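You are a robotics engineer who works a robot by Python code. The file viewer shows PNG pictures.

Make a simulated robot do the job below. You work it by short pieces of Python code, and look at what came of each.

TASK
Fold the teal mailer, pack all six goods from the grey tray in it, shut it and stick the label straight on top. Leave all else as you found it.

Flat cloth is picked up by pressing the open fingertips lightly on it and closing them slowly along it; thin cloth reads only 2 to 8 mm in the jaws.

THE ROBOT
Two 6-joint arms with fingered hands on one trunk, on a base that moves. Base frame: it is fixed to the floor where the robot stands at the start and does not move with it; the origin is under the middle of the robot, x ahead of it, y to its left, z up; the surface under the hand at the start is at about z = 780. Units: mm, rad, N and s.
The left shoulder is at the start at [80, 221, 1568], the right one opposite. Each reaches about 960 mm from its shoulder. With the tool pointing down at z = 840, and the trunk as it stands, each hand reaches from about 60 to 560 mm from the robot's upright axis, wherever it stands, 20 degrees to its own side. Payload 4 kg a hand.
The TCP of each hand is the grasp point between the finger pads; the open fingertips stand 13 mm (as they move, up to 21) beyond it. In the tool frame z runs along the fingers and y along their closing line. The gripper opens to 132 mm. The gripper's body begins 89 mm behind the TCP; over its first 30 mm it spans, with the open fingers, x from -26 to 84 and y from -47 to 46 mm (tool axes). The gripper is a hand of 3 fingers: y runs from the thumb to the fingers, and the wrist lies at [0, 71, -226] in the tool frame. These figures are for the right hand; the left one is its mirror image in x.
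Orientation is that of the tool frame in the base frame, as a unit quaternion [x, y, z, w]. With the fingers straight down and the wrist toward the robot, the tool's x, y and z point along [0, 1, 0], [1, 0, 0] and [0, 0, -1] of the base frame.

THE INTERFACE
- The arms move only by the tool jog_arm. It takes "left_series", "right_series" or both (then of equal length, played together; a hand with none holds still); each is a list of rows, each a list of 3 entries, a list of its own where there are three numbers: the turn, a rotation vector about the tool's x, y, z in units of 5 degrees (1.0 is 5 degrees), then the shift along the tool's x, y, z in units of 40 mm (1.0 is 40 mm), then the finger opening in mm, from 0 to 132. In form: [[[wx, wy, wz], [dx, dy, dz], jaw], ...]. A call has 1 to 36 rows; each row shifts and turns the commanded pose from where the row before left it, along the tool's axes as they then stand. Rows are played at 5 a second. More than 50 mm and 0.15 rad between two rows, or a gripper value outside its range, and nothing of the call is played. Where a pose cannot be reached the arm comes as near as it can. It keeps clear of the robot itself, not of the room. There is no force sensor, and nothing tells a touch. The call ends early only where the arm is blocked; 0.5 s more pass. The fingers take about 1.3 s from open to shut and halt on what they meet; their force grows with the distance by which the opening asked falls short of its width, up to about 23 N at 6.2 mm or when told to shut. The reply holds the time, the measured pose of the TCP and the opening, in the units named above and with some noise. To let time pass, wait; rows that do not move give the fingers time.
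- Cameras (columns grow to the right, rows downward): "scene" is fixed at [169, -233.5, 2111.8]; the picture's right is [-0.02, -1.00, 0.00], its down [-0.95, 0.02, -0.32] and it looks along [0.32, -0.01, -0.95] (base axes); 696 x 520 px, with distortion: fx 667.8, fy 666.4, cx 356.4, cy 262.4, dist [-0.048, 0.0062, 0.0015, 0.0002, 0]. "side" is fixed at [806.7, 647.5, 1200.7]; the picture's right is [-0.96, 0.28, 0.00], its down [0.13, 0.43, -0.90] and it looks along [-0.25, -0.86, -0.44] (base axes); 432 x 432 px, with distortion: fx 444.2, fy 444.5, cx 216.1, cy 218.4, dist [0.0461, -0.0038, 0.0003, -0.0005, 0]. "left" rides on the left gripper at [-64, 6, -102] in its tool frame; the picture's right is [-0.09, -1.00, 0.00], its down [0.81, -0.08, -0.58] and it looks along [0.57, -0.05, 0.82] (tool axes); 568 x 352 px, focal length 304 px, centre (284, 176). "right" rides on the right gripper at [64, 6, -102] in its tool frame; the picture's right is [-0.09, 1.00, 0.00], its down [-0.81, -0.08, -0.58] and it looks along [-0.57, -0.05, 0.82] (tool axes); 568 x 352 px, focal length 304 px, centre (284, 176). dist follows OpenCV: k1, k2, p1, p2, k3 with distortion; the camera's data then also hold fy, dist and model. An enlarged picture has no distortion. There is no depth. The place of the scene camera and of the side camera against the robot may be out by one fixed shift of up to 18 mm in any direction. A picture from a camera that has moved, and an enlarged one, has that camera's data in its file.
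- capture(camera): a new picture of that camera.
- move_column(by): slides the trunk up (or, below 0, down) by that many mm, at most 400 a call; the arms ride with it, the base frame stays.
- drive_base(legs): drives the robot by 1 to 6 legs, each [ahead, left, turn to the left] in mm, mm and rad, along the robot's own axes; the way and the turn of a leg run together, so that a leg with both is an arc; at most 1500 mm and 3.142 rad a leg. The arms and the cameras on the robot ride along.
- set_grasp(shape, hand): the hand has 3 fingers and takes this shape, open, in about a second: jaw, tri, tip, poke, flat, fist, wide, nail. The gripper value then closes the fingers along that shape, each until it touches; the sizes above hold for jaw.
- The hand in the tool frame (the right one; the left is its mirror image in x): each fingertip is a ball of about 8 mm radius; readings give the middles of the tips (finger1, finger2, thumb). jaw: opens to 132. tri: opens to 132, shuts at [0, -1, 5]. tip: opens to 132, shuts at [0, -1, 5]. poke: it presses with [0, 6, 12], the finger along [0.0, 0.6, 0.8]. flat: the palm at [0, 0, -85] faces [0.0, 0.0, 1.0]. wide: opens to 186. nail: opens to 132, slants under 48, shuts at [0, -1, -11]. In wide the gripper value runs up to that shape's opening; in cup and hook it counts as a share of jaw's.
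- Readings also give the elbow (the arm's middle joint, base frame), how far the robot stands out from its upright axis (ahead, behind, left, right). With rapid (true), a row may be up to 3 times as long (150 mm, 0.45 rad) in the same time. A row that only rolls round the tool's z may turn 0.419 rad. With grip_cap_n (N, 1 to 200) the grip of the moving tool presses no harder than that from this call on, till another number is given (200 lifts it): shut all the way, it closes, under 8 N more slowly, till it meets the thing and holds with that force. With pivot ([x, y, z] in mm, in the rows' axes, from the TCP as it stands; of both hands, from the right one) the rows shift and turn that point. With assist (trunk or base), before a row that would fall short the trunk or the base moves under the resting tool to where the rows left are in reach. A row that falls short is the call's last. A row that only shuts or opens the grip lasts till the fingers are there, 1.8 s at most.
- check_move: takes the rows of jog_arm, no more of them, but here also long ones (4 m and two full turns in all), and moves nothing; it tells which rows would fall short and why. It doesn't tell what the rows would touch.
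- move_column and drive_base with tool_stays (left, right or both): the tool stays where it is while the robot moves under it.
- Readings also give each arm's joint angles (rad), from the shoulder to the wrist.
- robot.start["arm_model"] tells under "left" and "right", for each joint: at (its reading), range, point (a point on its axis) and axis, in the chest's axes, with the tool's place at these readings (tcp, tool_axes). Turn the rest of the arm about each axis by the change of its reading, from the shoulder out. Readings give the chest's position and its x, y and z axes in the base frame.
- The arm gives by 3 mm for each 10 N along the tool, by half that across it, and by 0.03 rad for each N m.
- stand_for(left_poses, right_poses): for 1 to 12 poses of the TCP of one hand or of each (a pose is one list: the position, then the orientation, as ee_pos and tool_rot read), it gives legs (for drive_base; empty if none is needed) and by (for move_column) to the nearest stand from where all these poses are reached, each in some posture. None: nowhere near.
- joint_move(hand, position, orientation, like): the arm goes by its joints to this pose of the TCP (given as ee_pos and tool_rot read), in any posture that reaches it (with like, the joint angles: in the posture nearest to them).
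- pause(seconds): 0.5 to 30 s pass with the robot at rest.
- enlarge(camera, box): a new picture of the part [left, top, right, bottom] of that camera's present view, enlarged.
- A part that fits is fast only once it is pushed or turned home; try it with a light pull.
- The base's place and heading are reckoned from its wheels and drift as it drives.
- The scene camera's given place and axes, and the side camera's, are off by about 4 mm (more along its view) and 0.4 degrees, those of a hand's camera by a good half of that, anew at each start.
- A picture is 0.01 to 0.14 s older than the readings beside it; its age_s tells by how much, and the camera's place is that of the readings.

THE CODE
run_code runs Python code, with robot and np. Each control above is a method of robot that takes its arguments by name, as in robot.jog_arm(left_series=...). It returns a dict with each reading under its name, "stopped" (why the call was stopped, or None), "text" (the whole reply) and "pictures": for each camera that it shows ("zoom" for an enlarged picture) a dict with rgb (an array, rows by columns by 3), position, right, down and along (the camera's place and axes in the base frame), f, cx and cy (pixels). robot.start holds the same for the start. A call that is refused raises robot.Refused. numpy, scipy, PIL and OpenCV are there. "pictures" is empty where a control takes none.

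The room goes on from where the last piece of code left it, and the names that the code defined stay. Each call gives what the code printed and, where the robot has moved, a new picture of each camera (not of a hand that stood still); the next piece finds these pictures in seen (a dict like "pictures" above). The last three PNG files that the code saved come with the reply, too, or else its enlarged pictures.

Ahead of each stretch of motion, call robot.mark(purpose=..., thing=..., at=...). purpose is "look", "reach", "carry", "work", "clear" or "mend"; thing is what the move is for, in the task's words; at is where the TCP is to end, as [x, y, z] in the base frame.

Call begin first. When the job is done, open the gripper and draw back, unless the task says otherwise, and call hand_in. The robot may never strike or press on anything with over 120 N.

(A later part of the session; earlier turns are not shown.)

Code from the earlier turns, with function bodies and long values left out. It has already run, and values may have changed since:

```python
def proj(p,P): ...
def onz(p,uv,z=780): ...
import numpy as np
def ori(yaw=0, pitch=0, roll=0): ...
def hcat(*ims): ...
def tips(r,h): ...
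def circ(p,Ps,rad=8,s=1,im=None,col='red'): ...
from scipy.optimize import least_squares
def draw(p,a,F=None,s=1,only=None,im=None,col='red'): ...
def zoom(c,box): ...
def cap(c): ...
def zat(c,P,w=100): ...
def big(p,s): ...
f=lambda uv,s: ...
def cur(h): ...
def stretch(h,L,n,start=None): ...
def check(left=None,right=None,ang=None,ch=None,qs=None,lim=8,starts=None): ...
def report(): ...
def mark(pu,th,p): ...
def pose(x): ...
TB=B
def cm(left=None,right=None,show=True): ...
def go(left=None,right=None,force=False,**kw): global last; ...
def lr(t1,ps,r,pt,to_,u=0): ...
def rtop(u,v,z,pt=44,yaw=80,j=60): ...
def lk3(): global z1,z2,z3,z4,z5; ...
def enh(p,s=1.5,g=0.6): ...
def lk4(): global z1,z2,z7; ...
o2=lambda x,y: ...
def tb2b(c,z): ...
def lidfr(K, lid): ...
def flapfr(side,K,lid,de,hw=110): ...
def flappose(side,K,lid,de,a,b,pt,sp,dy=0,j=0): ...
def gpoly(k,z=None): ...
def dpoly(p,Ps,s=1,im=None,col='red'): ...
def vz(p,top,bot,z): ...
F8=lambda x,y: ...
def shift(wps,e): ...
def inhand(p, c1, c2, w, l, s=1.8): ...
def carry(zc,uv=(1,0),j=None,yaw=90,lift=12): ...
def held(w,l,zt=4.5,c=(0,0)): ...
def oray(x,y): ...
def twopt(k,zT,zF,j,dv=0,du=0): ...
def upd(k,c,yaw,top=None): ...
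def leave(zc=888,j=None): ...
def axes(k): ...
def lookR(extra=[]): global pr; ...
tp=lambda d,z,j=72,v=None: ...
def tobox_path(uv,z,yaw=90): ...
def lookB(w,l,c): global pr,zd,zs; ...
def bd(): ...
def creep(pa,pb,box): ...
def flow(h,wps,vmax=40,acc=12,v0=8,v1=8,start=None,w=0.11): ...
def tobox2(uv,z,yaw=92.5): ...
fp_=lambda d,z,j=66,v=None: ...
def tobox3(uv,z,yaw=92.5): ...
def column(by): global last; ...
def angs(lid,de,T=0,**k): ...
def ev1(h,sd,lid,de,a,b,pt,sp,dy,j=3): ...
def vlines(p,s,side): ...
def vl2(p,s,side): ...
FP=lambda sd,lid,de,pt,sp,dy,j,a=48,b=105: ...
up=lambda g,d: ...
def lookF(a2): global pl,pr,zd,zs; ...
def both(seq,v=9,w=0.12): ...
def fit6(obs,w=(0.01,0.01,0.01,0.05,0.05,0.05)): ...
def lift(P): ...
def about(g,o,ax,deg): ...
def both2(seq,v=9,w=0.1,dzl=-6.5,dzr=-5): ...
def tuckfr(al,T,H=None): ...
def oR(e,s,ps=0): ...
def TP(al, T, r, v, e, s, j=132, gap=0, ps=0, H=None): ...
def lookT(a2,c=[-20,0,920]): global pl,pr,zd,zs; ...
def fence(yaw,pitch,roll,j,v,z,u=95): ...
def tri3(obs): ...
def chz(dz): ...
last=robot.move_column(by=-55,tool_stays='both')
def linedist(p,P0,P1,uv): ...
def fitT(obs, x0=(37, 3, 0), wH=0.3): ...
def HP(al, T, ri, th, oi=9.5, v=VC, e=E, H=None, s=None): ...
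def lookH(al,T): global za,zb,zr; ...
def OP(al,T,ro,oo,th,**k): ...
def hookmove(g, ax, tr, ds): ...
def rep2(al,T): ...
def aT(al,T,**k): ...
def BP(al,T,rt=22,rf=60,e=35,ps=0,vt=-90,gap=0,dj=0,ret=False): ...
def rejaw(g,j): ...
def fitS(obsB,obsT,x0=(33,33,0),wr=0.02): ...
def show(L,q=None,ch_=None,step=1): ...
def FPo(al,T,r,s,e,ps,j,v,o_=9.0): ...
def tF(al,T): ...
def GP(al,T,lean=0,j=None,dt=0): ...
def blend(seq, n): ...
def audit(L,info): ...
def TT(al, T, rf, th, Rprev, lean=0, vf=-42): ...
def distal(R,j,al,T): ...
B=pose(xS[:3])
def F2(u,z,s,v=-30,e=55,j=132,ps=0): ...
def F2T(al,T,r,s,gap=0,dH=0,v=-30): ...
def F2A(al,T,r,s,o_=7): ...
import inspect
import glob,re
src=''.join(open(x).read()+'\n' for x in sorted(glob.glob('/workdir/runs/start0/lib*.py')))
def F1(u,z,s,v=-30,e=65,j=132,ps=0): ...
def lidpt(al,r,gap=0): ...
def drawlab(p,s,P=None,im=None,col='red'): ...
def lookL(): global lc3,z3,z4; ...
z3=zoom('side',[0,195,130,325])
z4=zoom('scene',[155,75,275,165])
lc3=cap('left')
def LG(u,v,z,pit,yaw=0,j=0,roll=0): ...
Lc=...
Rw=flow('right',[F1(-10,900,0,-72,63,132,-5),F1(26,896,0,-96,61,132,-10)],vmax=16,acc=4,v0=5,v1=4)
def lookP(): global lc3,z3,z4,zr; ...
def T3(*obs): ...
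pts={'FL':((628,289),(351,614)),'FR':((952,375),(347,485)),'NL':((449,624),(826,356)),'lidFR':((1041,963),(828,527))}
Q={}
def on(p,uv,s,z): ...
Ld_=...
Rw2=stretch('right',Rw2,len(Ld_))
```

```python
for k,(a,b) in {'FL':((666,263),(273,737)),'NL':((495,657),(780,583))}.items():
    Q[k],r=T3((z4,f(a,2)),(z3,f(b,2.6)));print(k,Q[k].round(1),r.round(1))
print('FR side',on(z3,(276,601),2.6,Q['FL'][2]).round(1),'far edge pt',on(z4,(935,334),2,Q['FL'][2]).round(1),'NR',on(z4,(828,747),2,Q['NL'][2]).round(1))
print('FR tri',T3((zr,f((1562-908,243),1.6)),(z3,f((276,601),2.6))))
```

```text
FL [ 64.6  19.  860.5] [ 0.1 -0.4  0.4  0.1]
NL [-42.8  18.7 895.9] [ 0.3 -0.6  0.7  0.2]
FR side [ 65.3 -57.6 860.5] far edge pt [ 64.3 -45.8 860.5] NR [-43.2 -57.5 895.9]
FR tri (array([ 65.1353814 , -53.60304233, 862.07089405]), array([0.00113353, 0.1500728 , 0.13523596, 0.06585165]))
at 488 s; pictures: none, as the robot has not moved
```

```python
Rp=flow('right',[F1(33,886,0,-34,61,132,-10),F1(34,874,0,-22,61,132,-10),F1(34,864.5,0,-21.5,61,132,-10)],vmax=12,acc=2.5,v0=5,v1=2)
check(None,Rp,ang=aT(0,85),lim=14)
mark('work','label',Rp[-1][0])
go(None,Rp)
print(last['right_fingertips'])
lookP()
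```

```text
rows 9 margins {'left': (np.float64(0.59), 'j1', 8), 'right': (np.float64(0.5), 'j6', 2)} max dq {'left': np.float64(0.01), 'right': np.float64(0.03)}
   hands ((32.9), 'wrist', 'fore', 8); right/f1tip/lid (-3.5, 8); right/f2tip/lid (-3.5, 8); right/thtip/table (4.2, 8); right/f1d/lid (4.2, 8); right/f2d/lid (4.2, 8)
left p [-32.1 -19.3 890.7] err [ 0.2 -1.   2. ] rot err [-0.   0.3 -0. ] w 0.2 tips [[-24.7, -31.3, 894.6], [-24.6, -7.6, 894.6], [-31.3, -19.7, 881.6]]
right p [ 56.3 -86.2 834.1] err [-0.1 -2.7  1.1] rot err [0.6 0.  0.1] w 131.9 tips [[31.3, -21.3, 867.5], [56.7, -16.8, 867.0], [67.7, -147.7, 793.5]]
t 490.6 stopped None chest z 1513.4
[[13.2, 75.9, 4.7], [-12.6, 75.6, 5.1], [-0.3, -74.4, 4.5]]
at 491 s; pictures: scene, right, side, a.png, b.png, c.png
```

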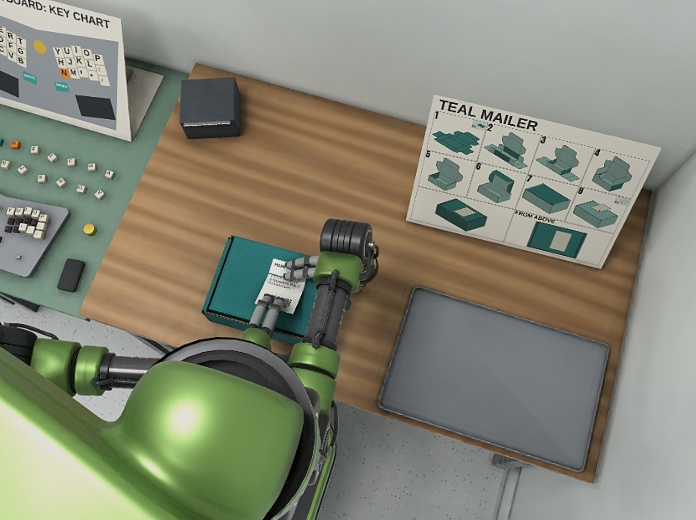

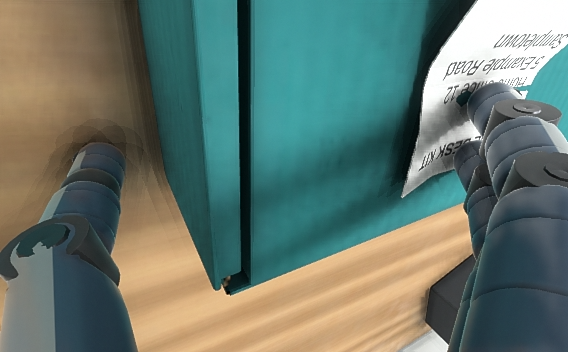

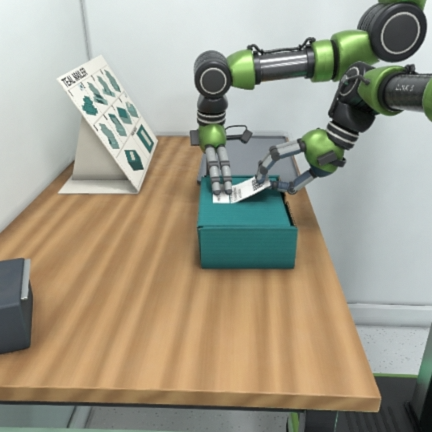

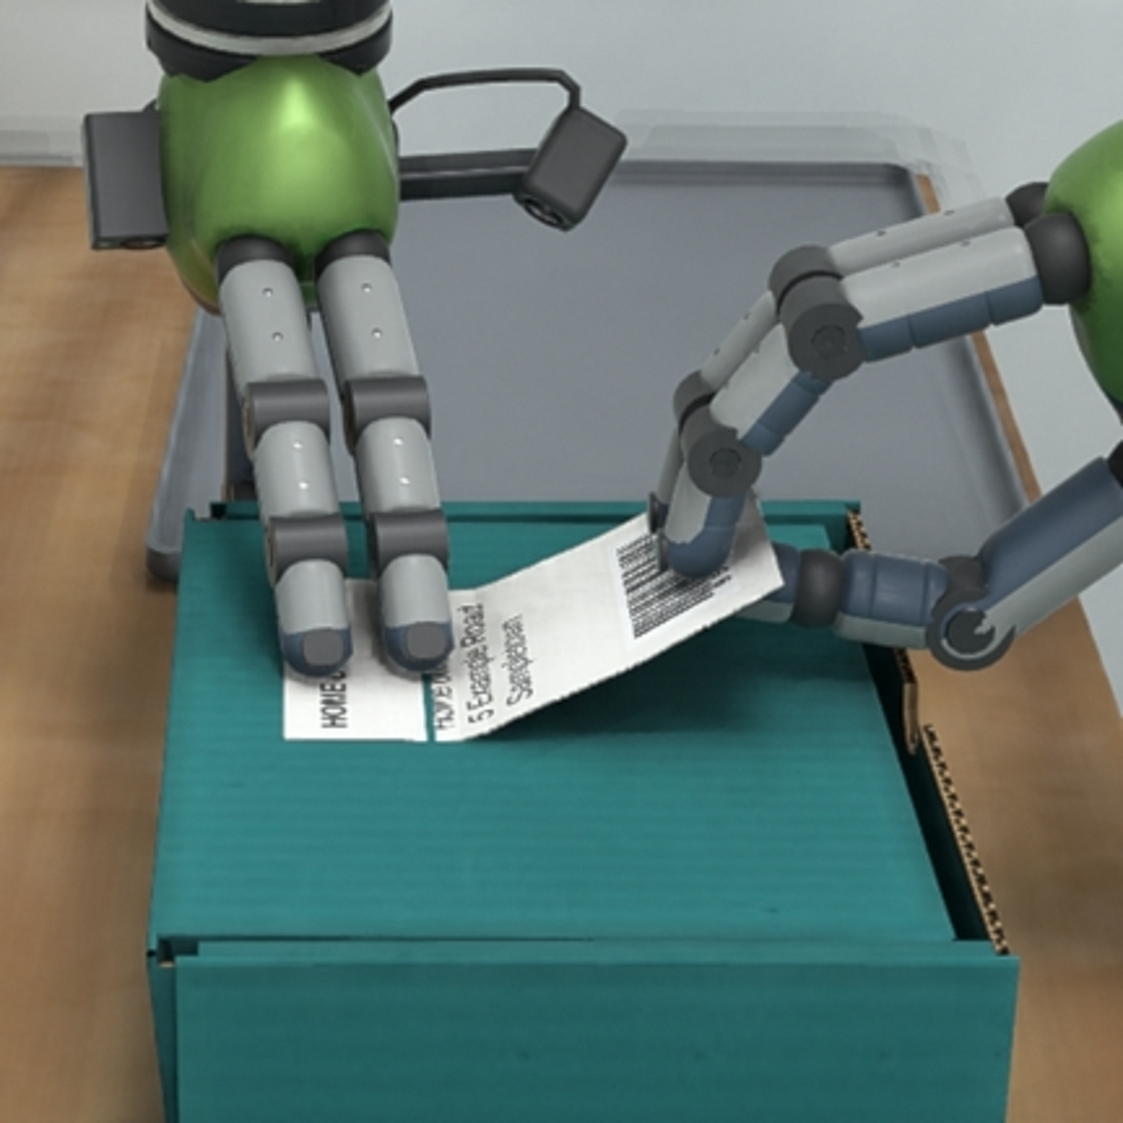

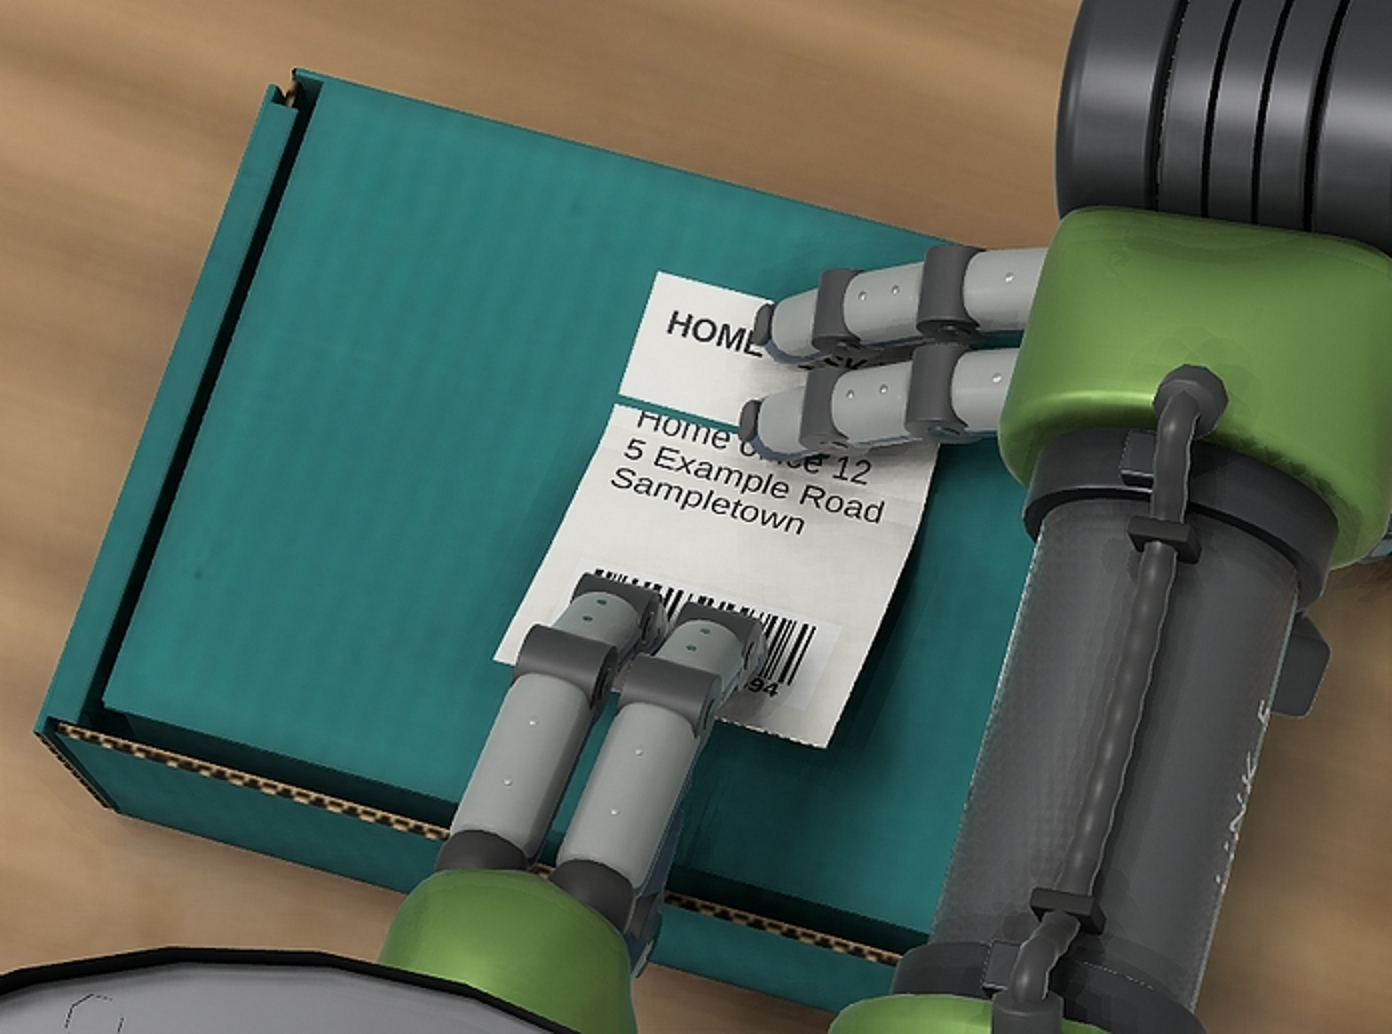

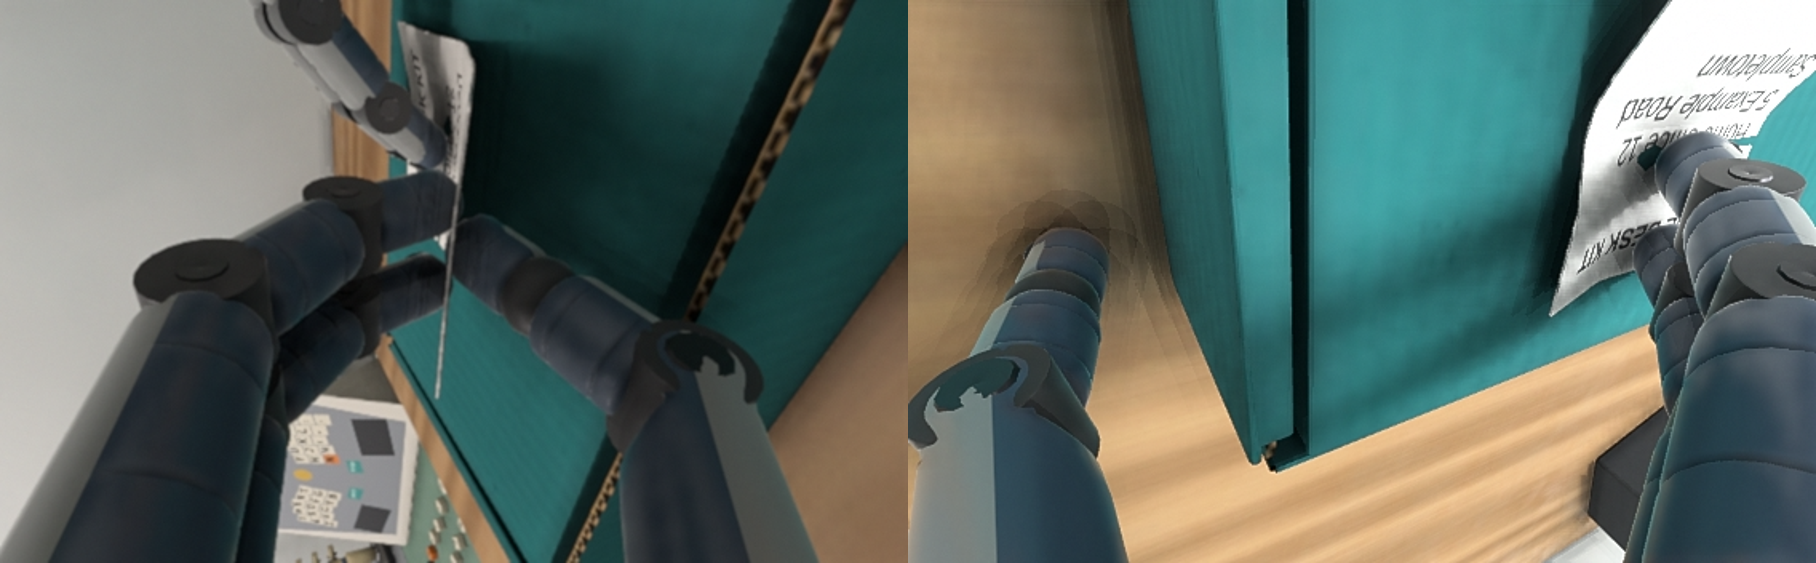

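```python
za=zat('side',[35,-20,866],60);zb=zoom('right',[340,20,568,230]);zc=zoom('left',[210,0,370,130])
big(za,2.6).save('a.png');big(zb,2.6).save('b.png');big(zc,2.4).save('c.png')
```

```text
at 491 s; pictures: a.png, b.png, c.png
```

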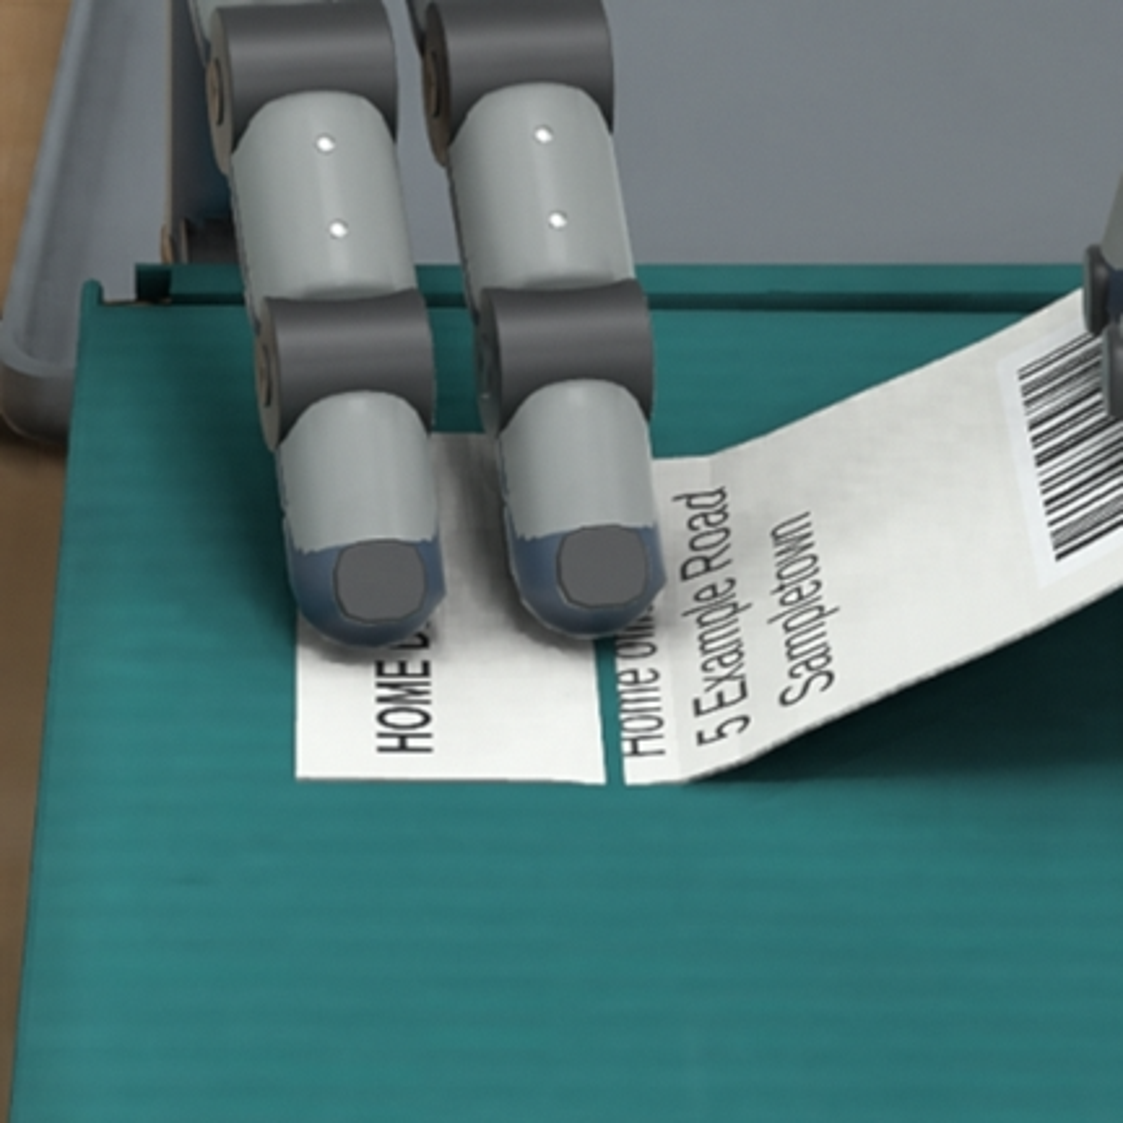

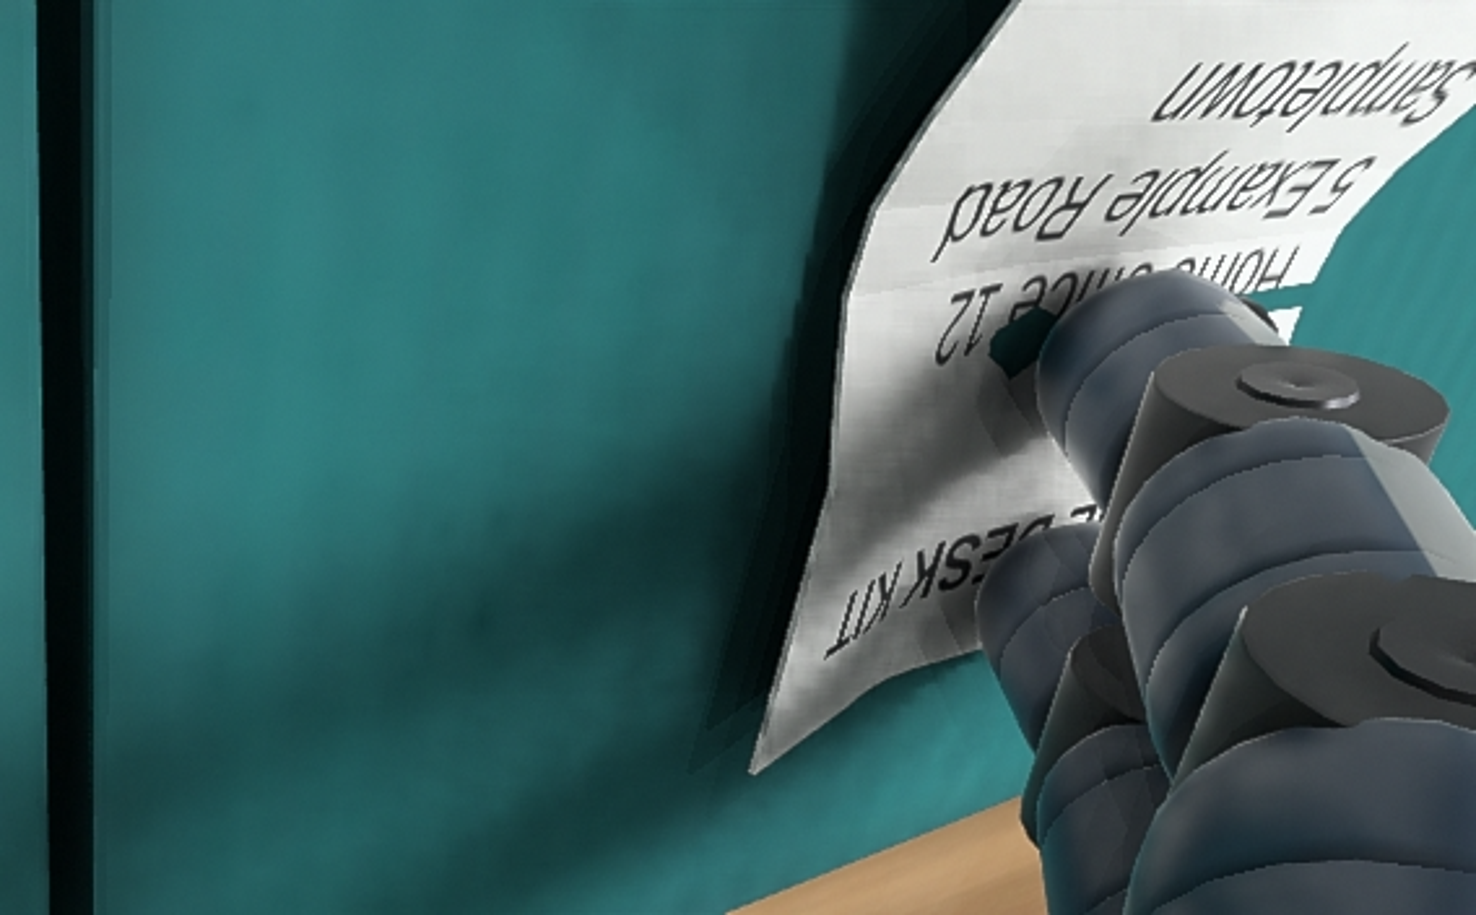

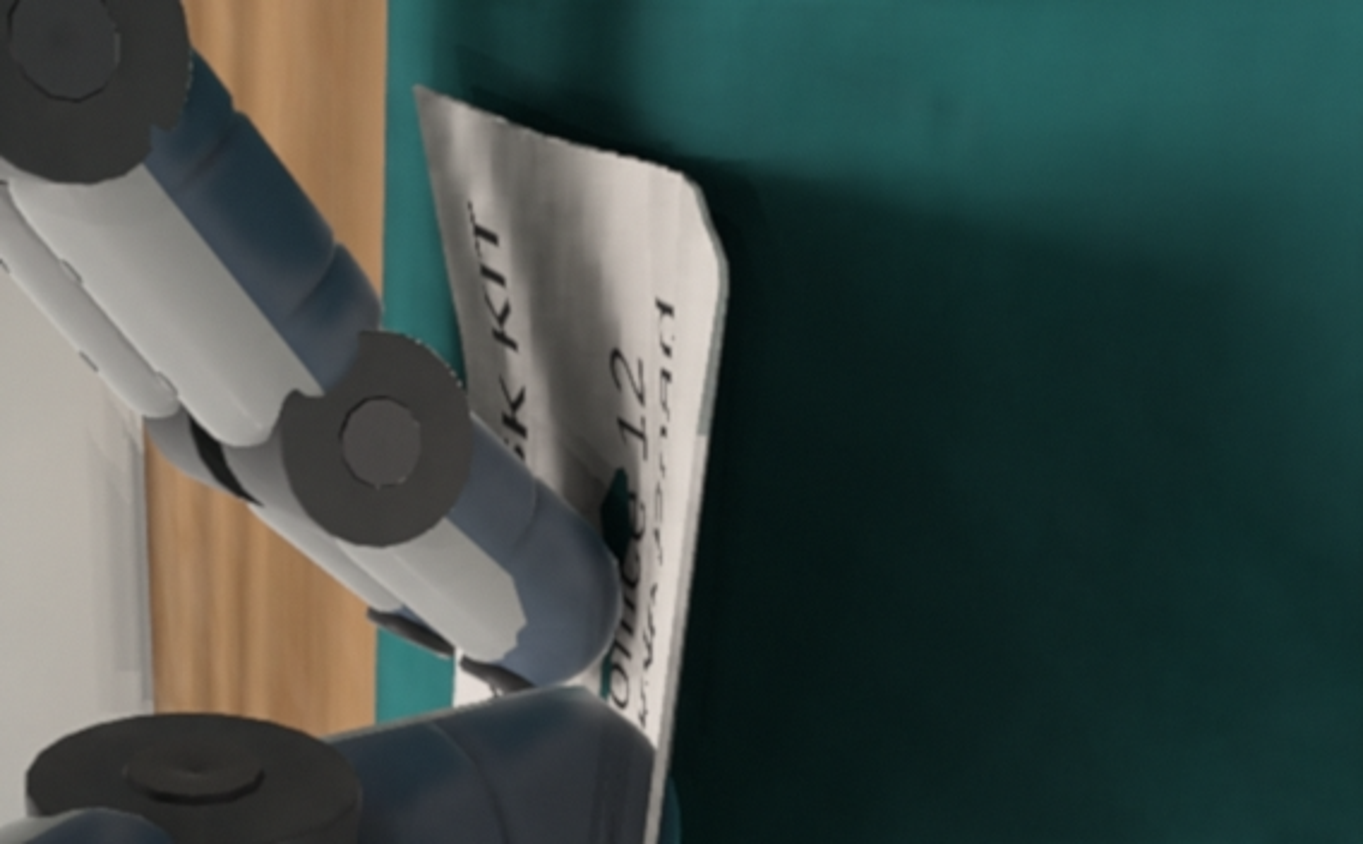

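```python
p,R,j=cur('left')
p1=p+R@[0,5,0]
Lr=[(p+R@[0,2.5,0],R,10.),(p1,R,20.)]+flow('left',[(p1+[-20,0,0],R,24),(p1+[-42,2,3],R,26),(p1+[-52,22,12],ori(-4,60,0),30)],vmax=16,acc=4,v0=5,v1=10,start=(p1,R,20.))
check(Lr,None,ang=aT(-1,85),lim=12);cm(Lr,None)
mark('clear','label',Lr[-1][0])
go(Lr,None)
lookP()
```

```text
rows 8 margins {'left': (np.float64(0.46), 'j1', 5), 'right': (np.float64(0.56), 'j6', 7)} max dq {'left': np.float64(0.07), 'right': np.float64(0.02)}
   left/thd/F (-1.5, 1); left/thtip/lid (6.6, 4); left/thd/lid (3.0, 1); left/thd/T (3.1, 2); hands ((31.3), 'wrist', 'fore', 1); left/thtip/F (5.9, 5); left/thtip/T (8.4, 4)
check_move: every row is in reach
left p [-83.4   5.3 907.3] err [-1.3  1.6  2.1] rot err [ 0.1  0.1 -0.3] w 31.7 tips [[-68.1, -8.2, 924.4], [-66.8, 15.6, 925.0], [-92.2, 6.0, 884.0]]
right p [ 55.6 -84.6 834.9] err [-0.9 -1.   1.9] rot err [ 0.9 -0.1  0.3] w 131.8 tips [[31.7, -21.5, 865.9], [55.0, -16.4, 867.0], [67.1, -145.8, 794.0]]
t 492.9 stopped None chest z 1514.0
at 493 s; pictures: scene, left, side, a.png, b.png, c.png
```

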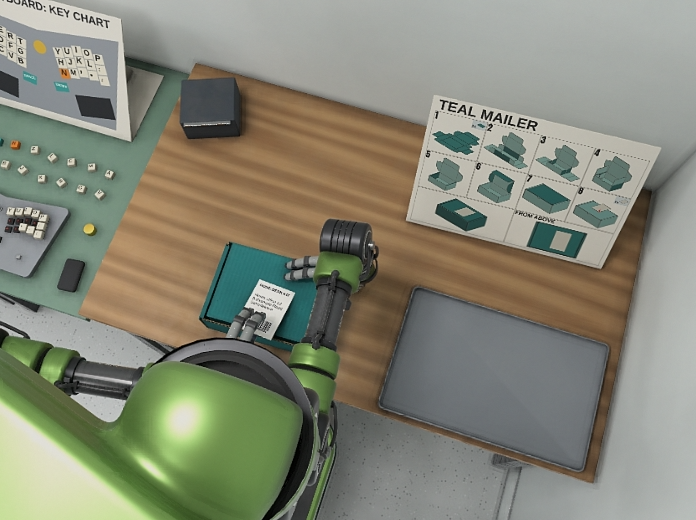

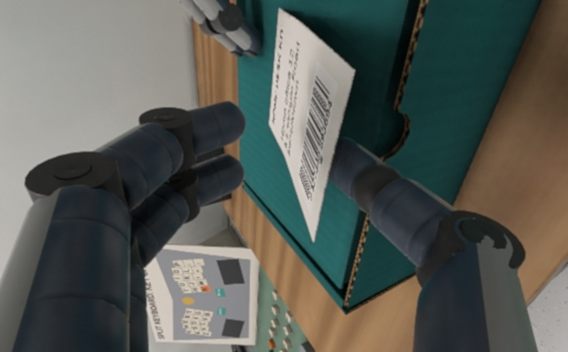

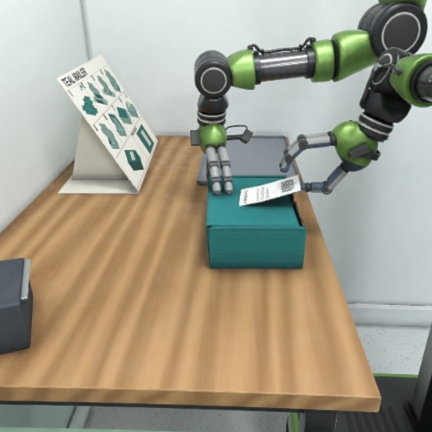

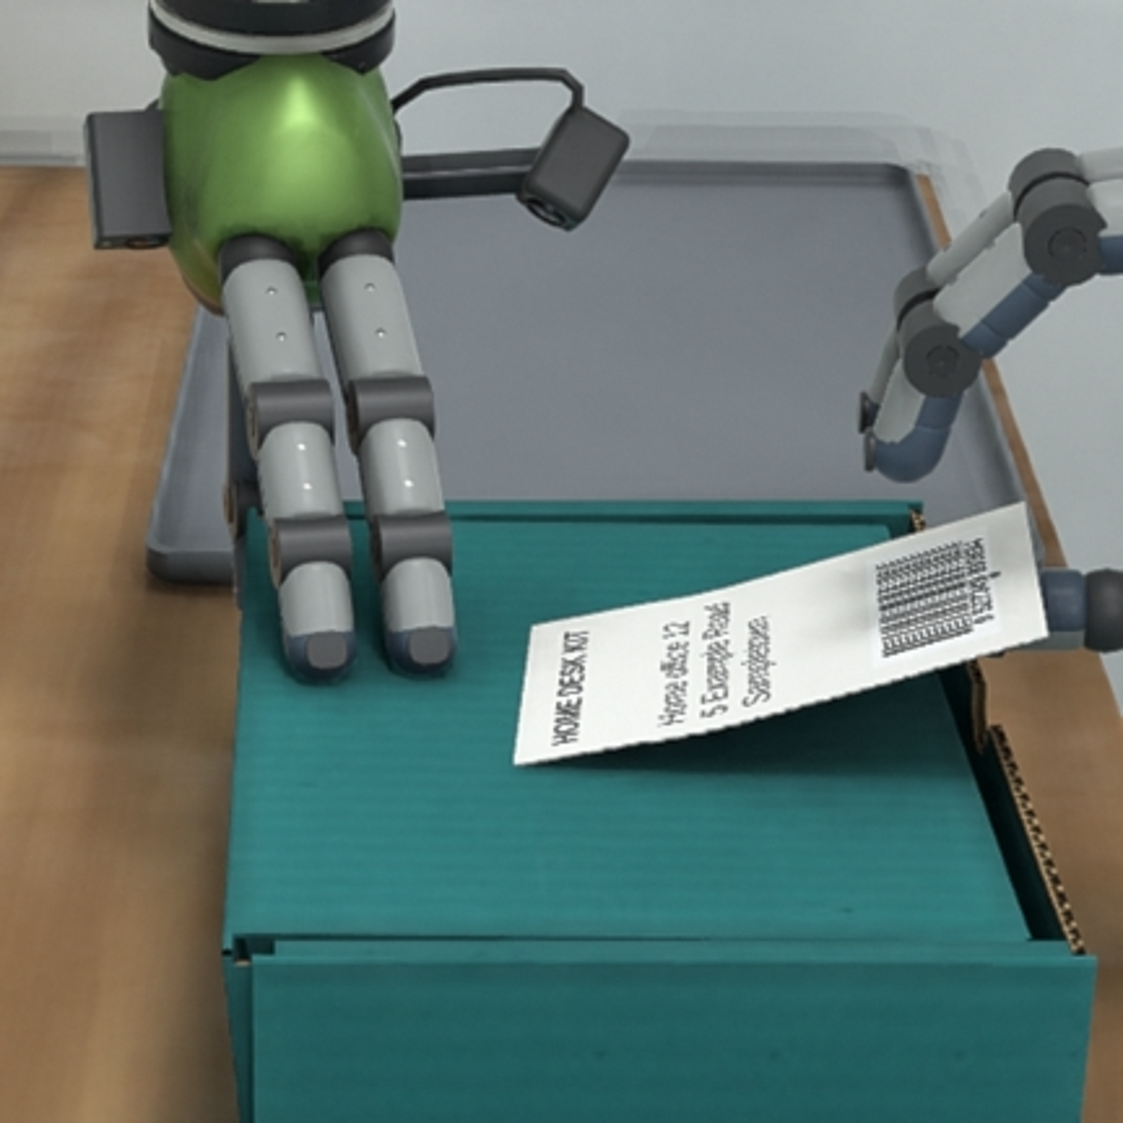

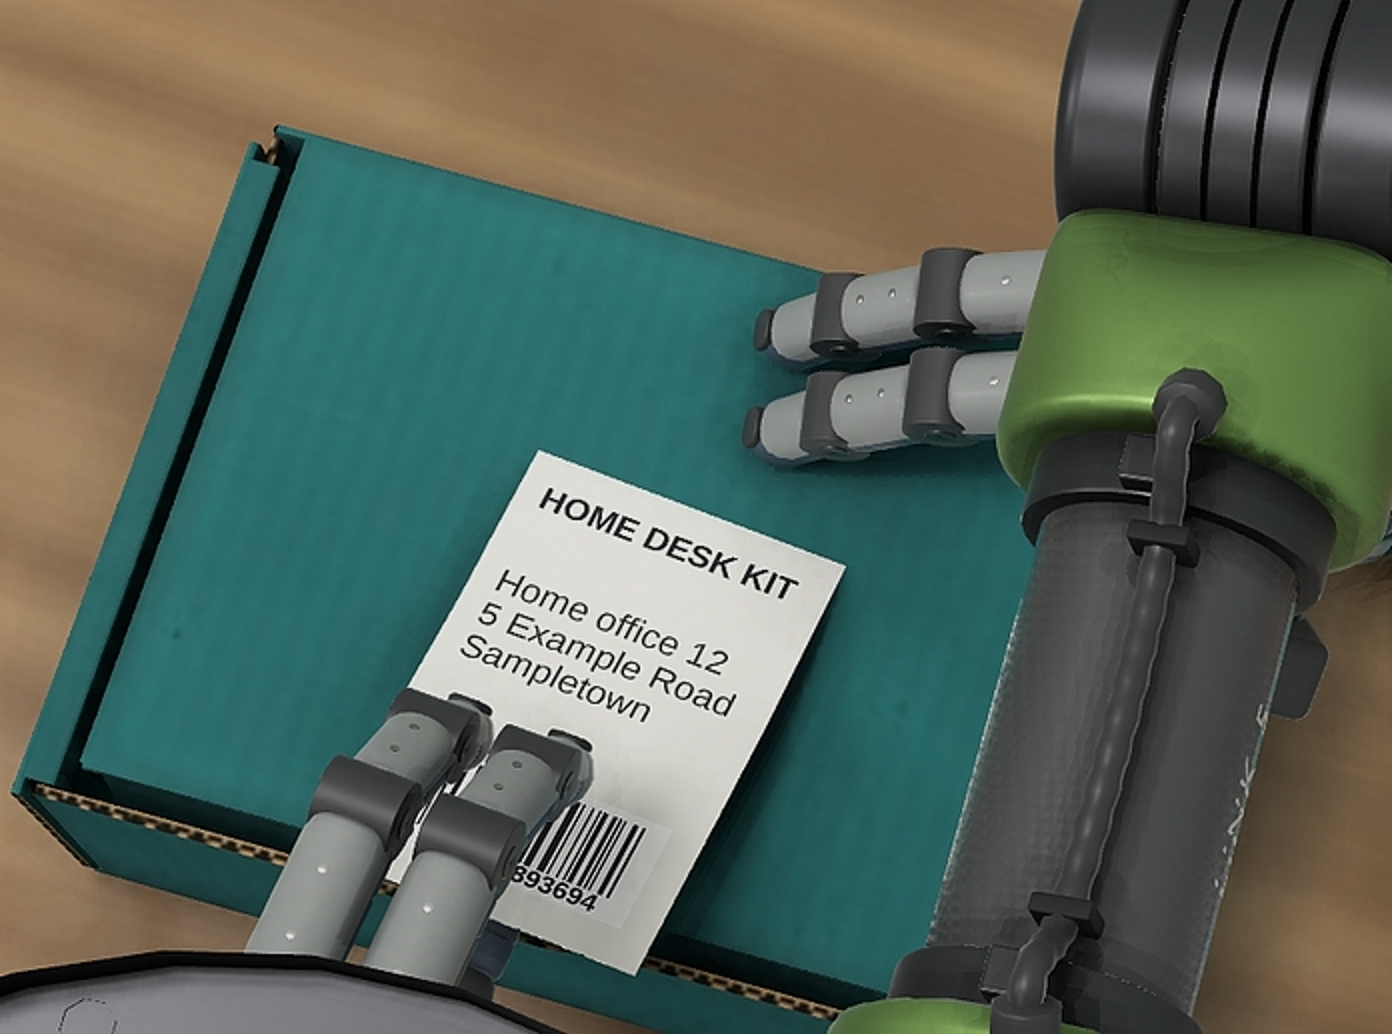

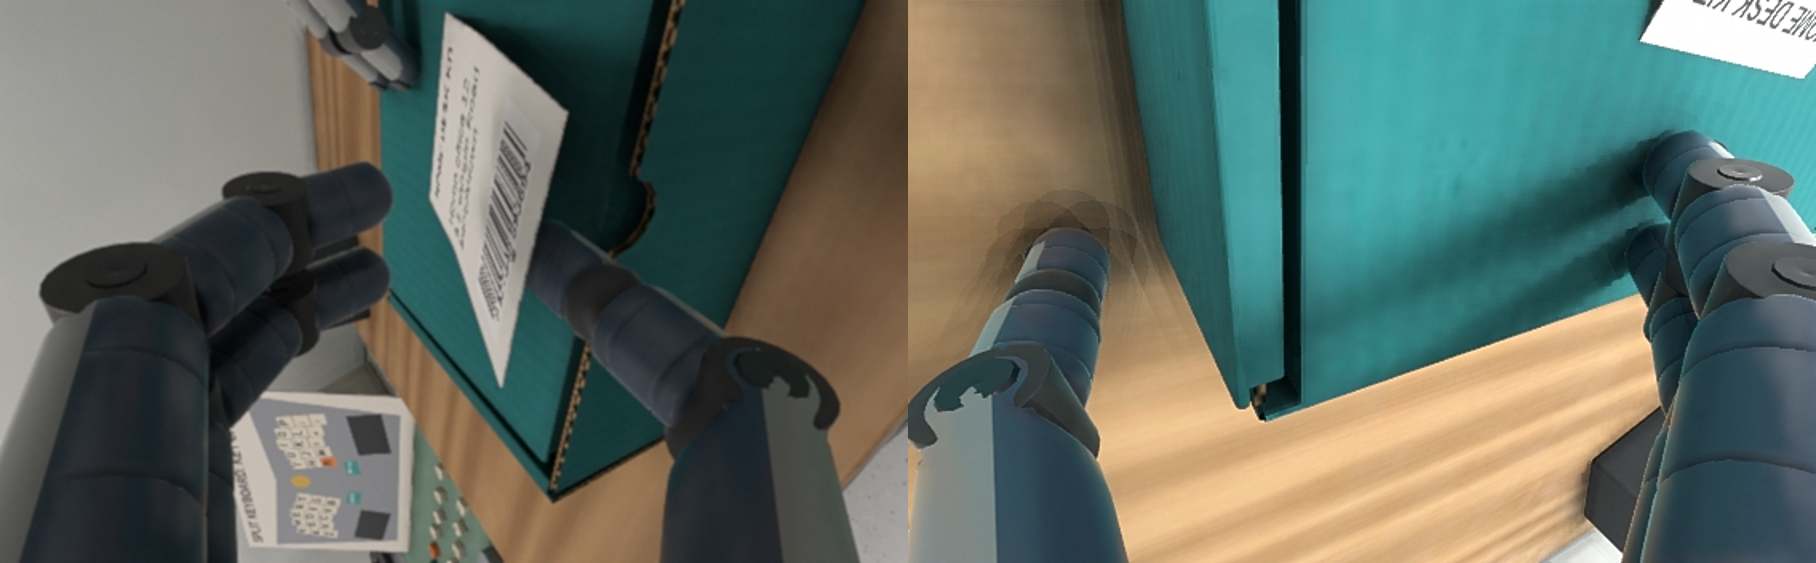

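```python
for k,(a,b) in {'FL':((538,450),(513,766)),'FR':((846,567),(532,625)),'NR':((636,975),(1026,502))}.items():
    Q[k],r=T3((z4,f(a,2)),(z3,f(b,2.6)));print(k,Q[k].round(1),r.round(1))
Q['NL'],r=T3((lc3,f((502,386),1.6)),(z3,f((1048,636),2.6)));print('NL',Q['NL'].round(1),r.round(1))
for k,uv,z in(('lidBL',(304,138),860),('lidFL',(82,766),858),('back edge',(820,269),860),('wall BL',(251,143),861.5),('wall FL',(12,793),861.5),('F left',(37,790),860),('F right',(850,1007),860)):print(k,on(z4,uv,2,z).round(1))
za=zat('side',[-90,5,888],56);zc=zoom('left',[250,90,450,250])
im=big(za,2.6);circ(za,list(tips(last,'left')),8,2.6,im,'yellow');im.save('a.png');enh(zc,2.4).save('c.png') if False else big(zc,2.4).save('c.png')
print(last['left_fingertips'],last['text'])
```

```text
FL [ 13.7  33.2 860.2] [ 0.1 -0.3  0.3  0.1]
FR [  6.1 -42.9 860.5] [ 0.1 -0.3  0.3  0.1]
NR [-102.2  -32.8  894.5] [-0.  0. -0. -0.]
NL [-93.2  45.  895.8] [ 0.8  0.6 -0.9 -0.6]
lidBL [ 70.8 109.8 860. ]
lidFL [-84.3 108.8 858. ]
back edge [ 72.4 -15.5 860. ]
wall BL [ 65.9 120.8 861.5]
wall FL [-95.  120.7 861.5]
F left [-92.6 116.1 860. ]
F right [-90.4 -73.9 860. ]
[[-12.3, 23.0, 5.5], [11.5, 23.2, 4.8], [0.0, -24.6, 4.0]] t: 492.9
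left_ee_pos: [463.1, -40.4, 907.3]
left_tool_rot: [0.712, 0.494, 0.285, 0.41]
left_width: 31.7
left_shape: wide
left_fingertips: [[-12.3, 23.0, 5.5], [11.5, 23.2, 4.8], [0.0, -24.6, 4.0]]
left_joint angles: [-1.401, -0.267, 0.0, 1.775, -0.342, -1.44, 1.393]
left_elbow: [361.7, 349.0, 1143.7]
right_ee_pos: [571.5, -165.4, 834.9]
right_tool_rot: [0.049, 0.965, 0.257, 0.015]
right_width: 131.8
right_shape: jaw
right_fingertips: [[12.1, 73.0, 6.1], [-11.8, 74.2, 5.6], [-0.3, -74.4, 4.5]]
right_joint angles: [-0.082, -0.04, 0.0, 1.511, -0.18, -1.447, -1.681]
right_elbow: [239.8, -136.6, 1136.6]
left joints allow a turn about the tool's z of: [1.047, -1.222]
trunk travel left (down, up): [-766.0, 74.0]
robot x, y, heading: [208.1, 101.3, -0.317]
stands out: [484.0, 290.0, 344.0, 298.0]
chest position: [209.5, 102.1, 1514.0]
chest axes: [[0.9507, -0.3101, -0.0005], [0.3101, 0.9507, 0.0001], [0.0005, -0.0003, 1.0]]
at 493 s; pictures: a.png, c.png
```

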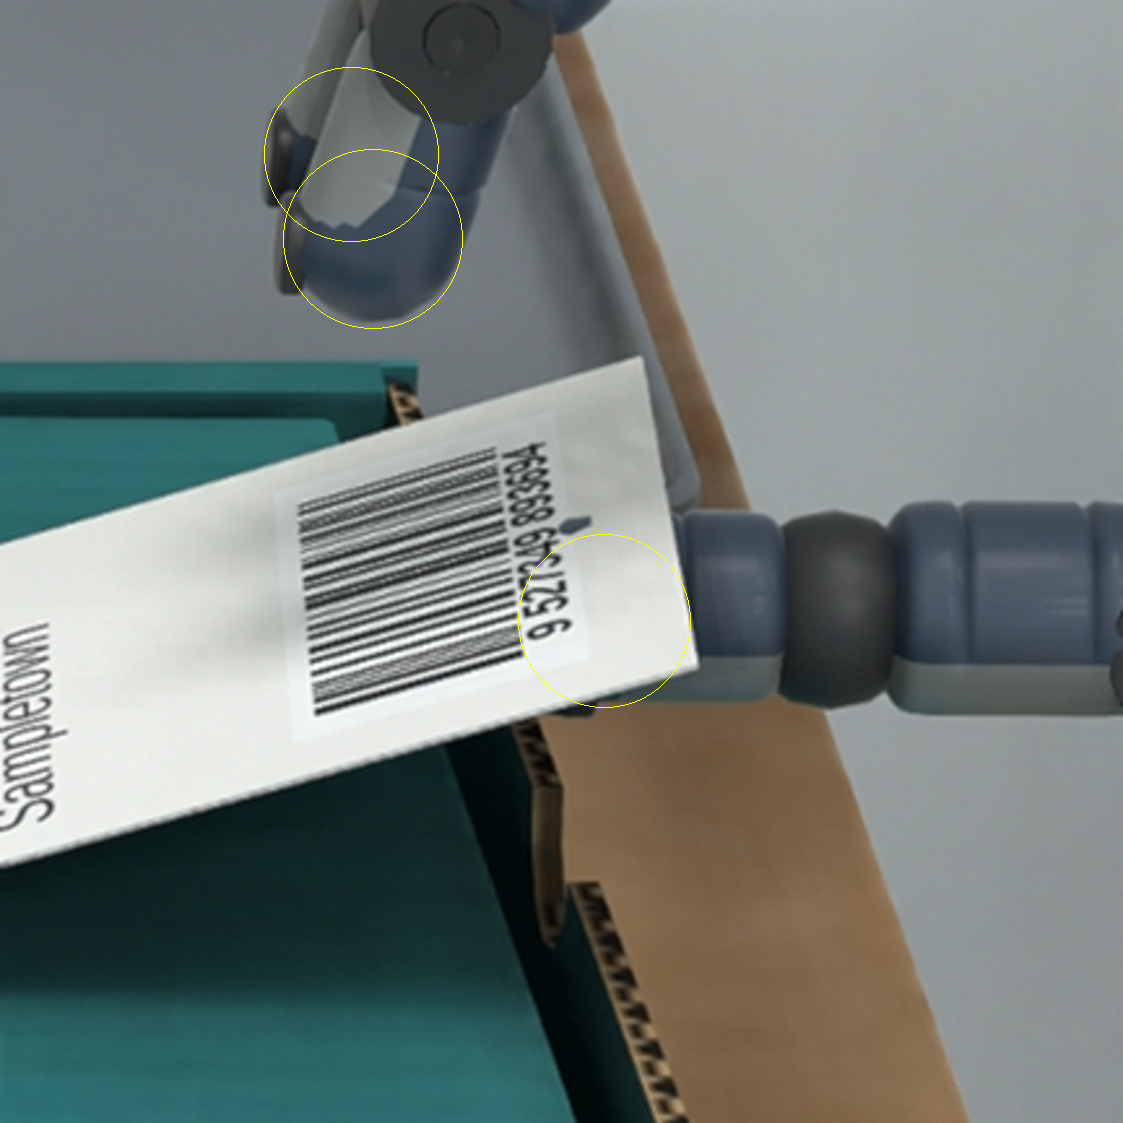

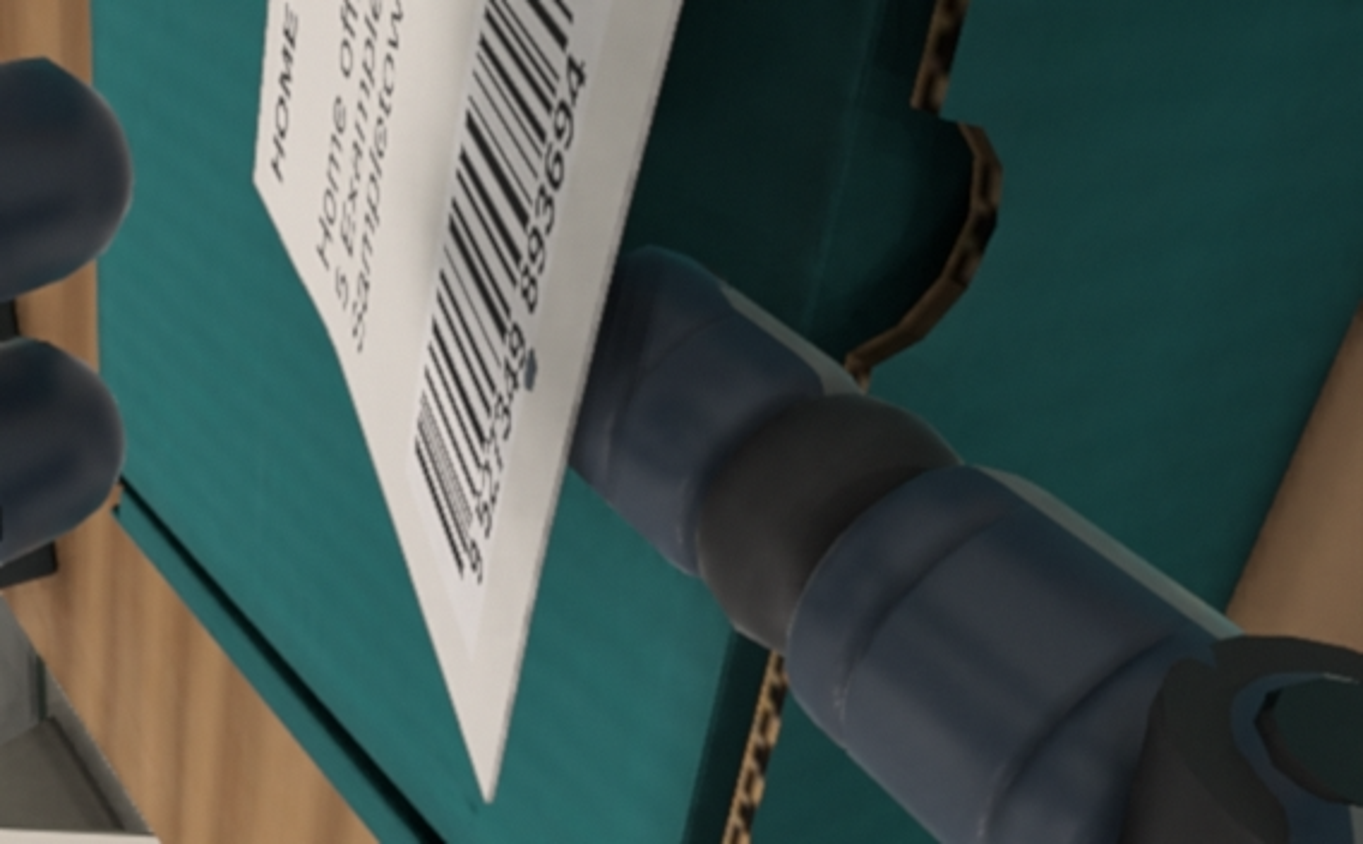

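```python
for n in['rows','pad']:
    m=list(re.finditer(r'^def %s\(.*?(?=^\S)'%n,src+'\nX',re.S|re.M));print(m[-1].group(0))
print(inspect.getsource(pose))
print([(g[0].round(1).tolist(),round(g[2],1)) for g in Lr])
B=pose([-14.3,-0.3,0.45])
im=draw(z4,aT(-1,85),s=1.4,only=['lid','F','L','R']);i2=draw(z3,aT(-1,85),s=2,only=['lid','F','L','R']);hcat(i2,im).save('a.png')
report()
```

```text
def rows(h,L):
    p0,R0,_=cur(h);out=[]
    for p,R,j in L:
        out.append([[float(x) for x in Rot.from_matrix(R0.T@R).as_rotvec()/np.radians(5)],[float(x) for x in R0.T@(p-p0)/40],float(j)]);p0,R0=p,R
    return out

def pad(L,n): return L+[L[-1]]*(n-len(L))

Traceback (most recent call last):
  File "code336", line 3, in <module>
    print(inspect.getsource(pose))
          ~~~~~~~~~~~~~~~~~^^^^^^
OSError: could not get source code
at 493 s; pictures: none, as the robot has not moved
```

```python
print([(g[0].round(1).tolist(),round(g[2],1)) for g in Lr])
Bold=B
B=pose([-14.3,-0.3,0.45])
print(Bold.inv(B([0,0,780])),Bold.inv(B([100,0,780])),TB.inv(B([0,0,780])))
im=draw(z4,aT(-1,85),s=1.4,only=['lid','F','L','R']);i2=draw(z3,aT(-1,85),s=2,only=['lid','F','L','R']);hcat(i2,im).save('a.png')
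for k in Q:
    Q[k]=B.inv(Bold(Q[k]));print(k,Q[k].round(1))
report()
```

```text
[([-31.2, -18.3, 891.0], 10.0), ([-30.0, -18.3, 893.2], 20.0), ([-35.0, -18.3, 893.2], 21.0), ([-43.9, -18.3, 893.2], 22.8), ([-57.3, -18.1, 893.6], 24.6), ([-72.2, -16.3, 896.3], 26.1), ([-79.4, -7.5, 900.6], 28.4), ([-82.0, 3.7, 905.2], 30.0)]
[-1.43e+01 -3.00e-01  7.80e+02] [8.56969158e+01 4.85390089e-01 7.80000000e+02] [-31.35523453 -60.54131407 780.        ]
FL [ 28.3  33.3 860.2]
FR [ 20.1 -42.7 860.5]
NL [-78.6  46.  895.8]
lidFR [ -55.8 -110.7  857.9]
NR [-88.2 -31.8 894.5]
left p [-69.    6.1 907.3] err [-1.3  1.6  2.1] rot err [ 0.1  0.1 -0.3] w 31.7 tips [[-53.8, -7.5, 924.4], [-52.4, 16.3, 925.0], [-77.9, 6.9, 884.0]]
right p [ 69.2 -84.8 834.9] err [-0.9 -1.   1.9] rot err [ 0.9 -0.1  0.3] w 131.8 tips [[45.8, -21.5, 865.9], [69.2, -16.6, 867.0], [80.3, -146.1, 794.0]]
t 492.9 stopped None chest z 1514.0
at 493 s; pictures: a.png
```

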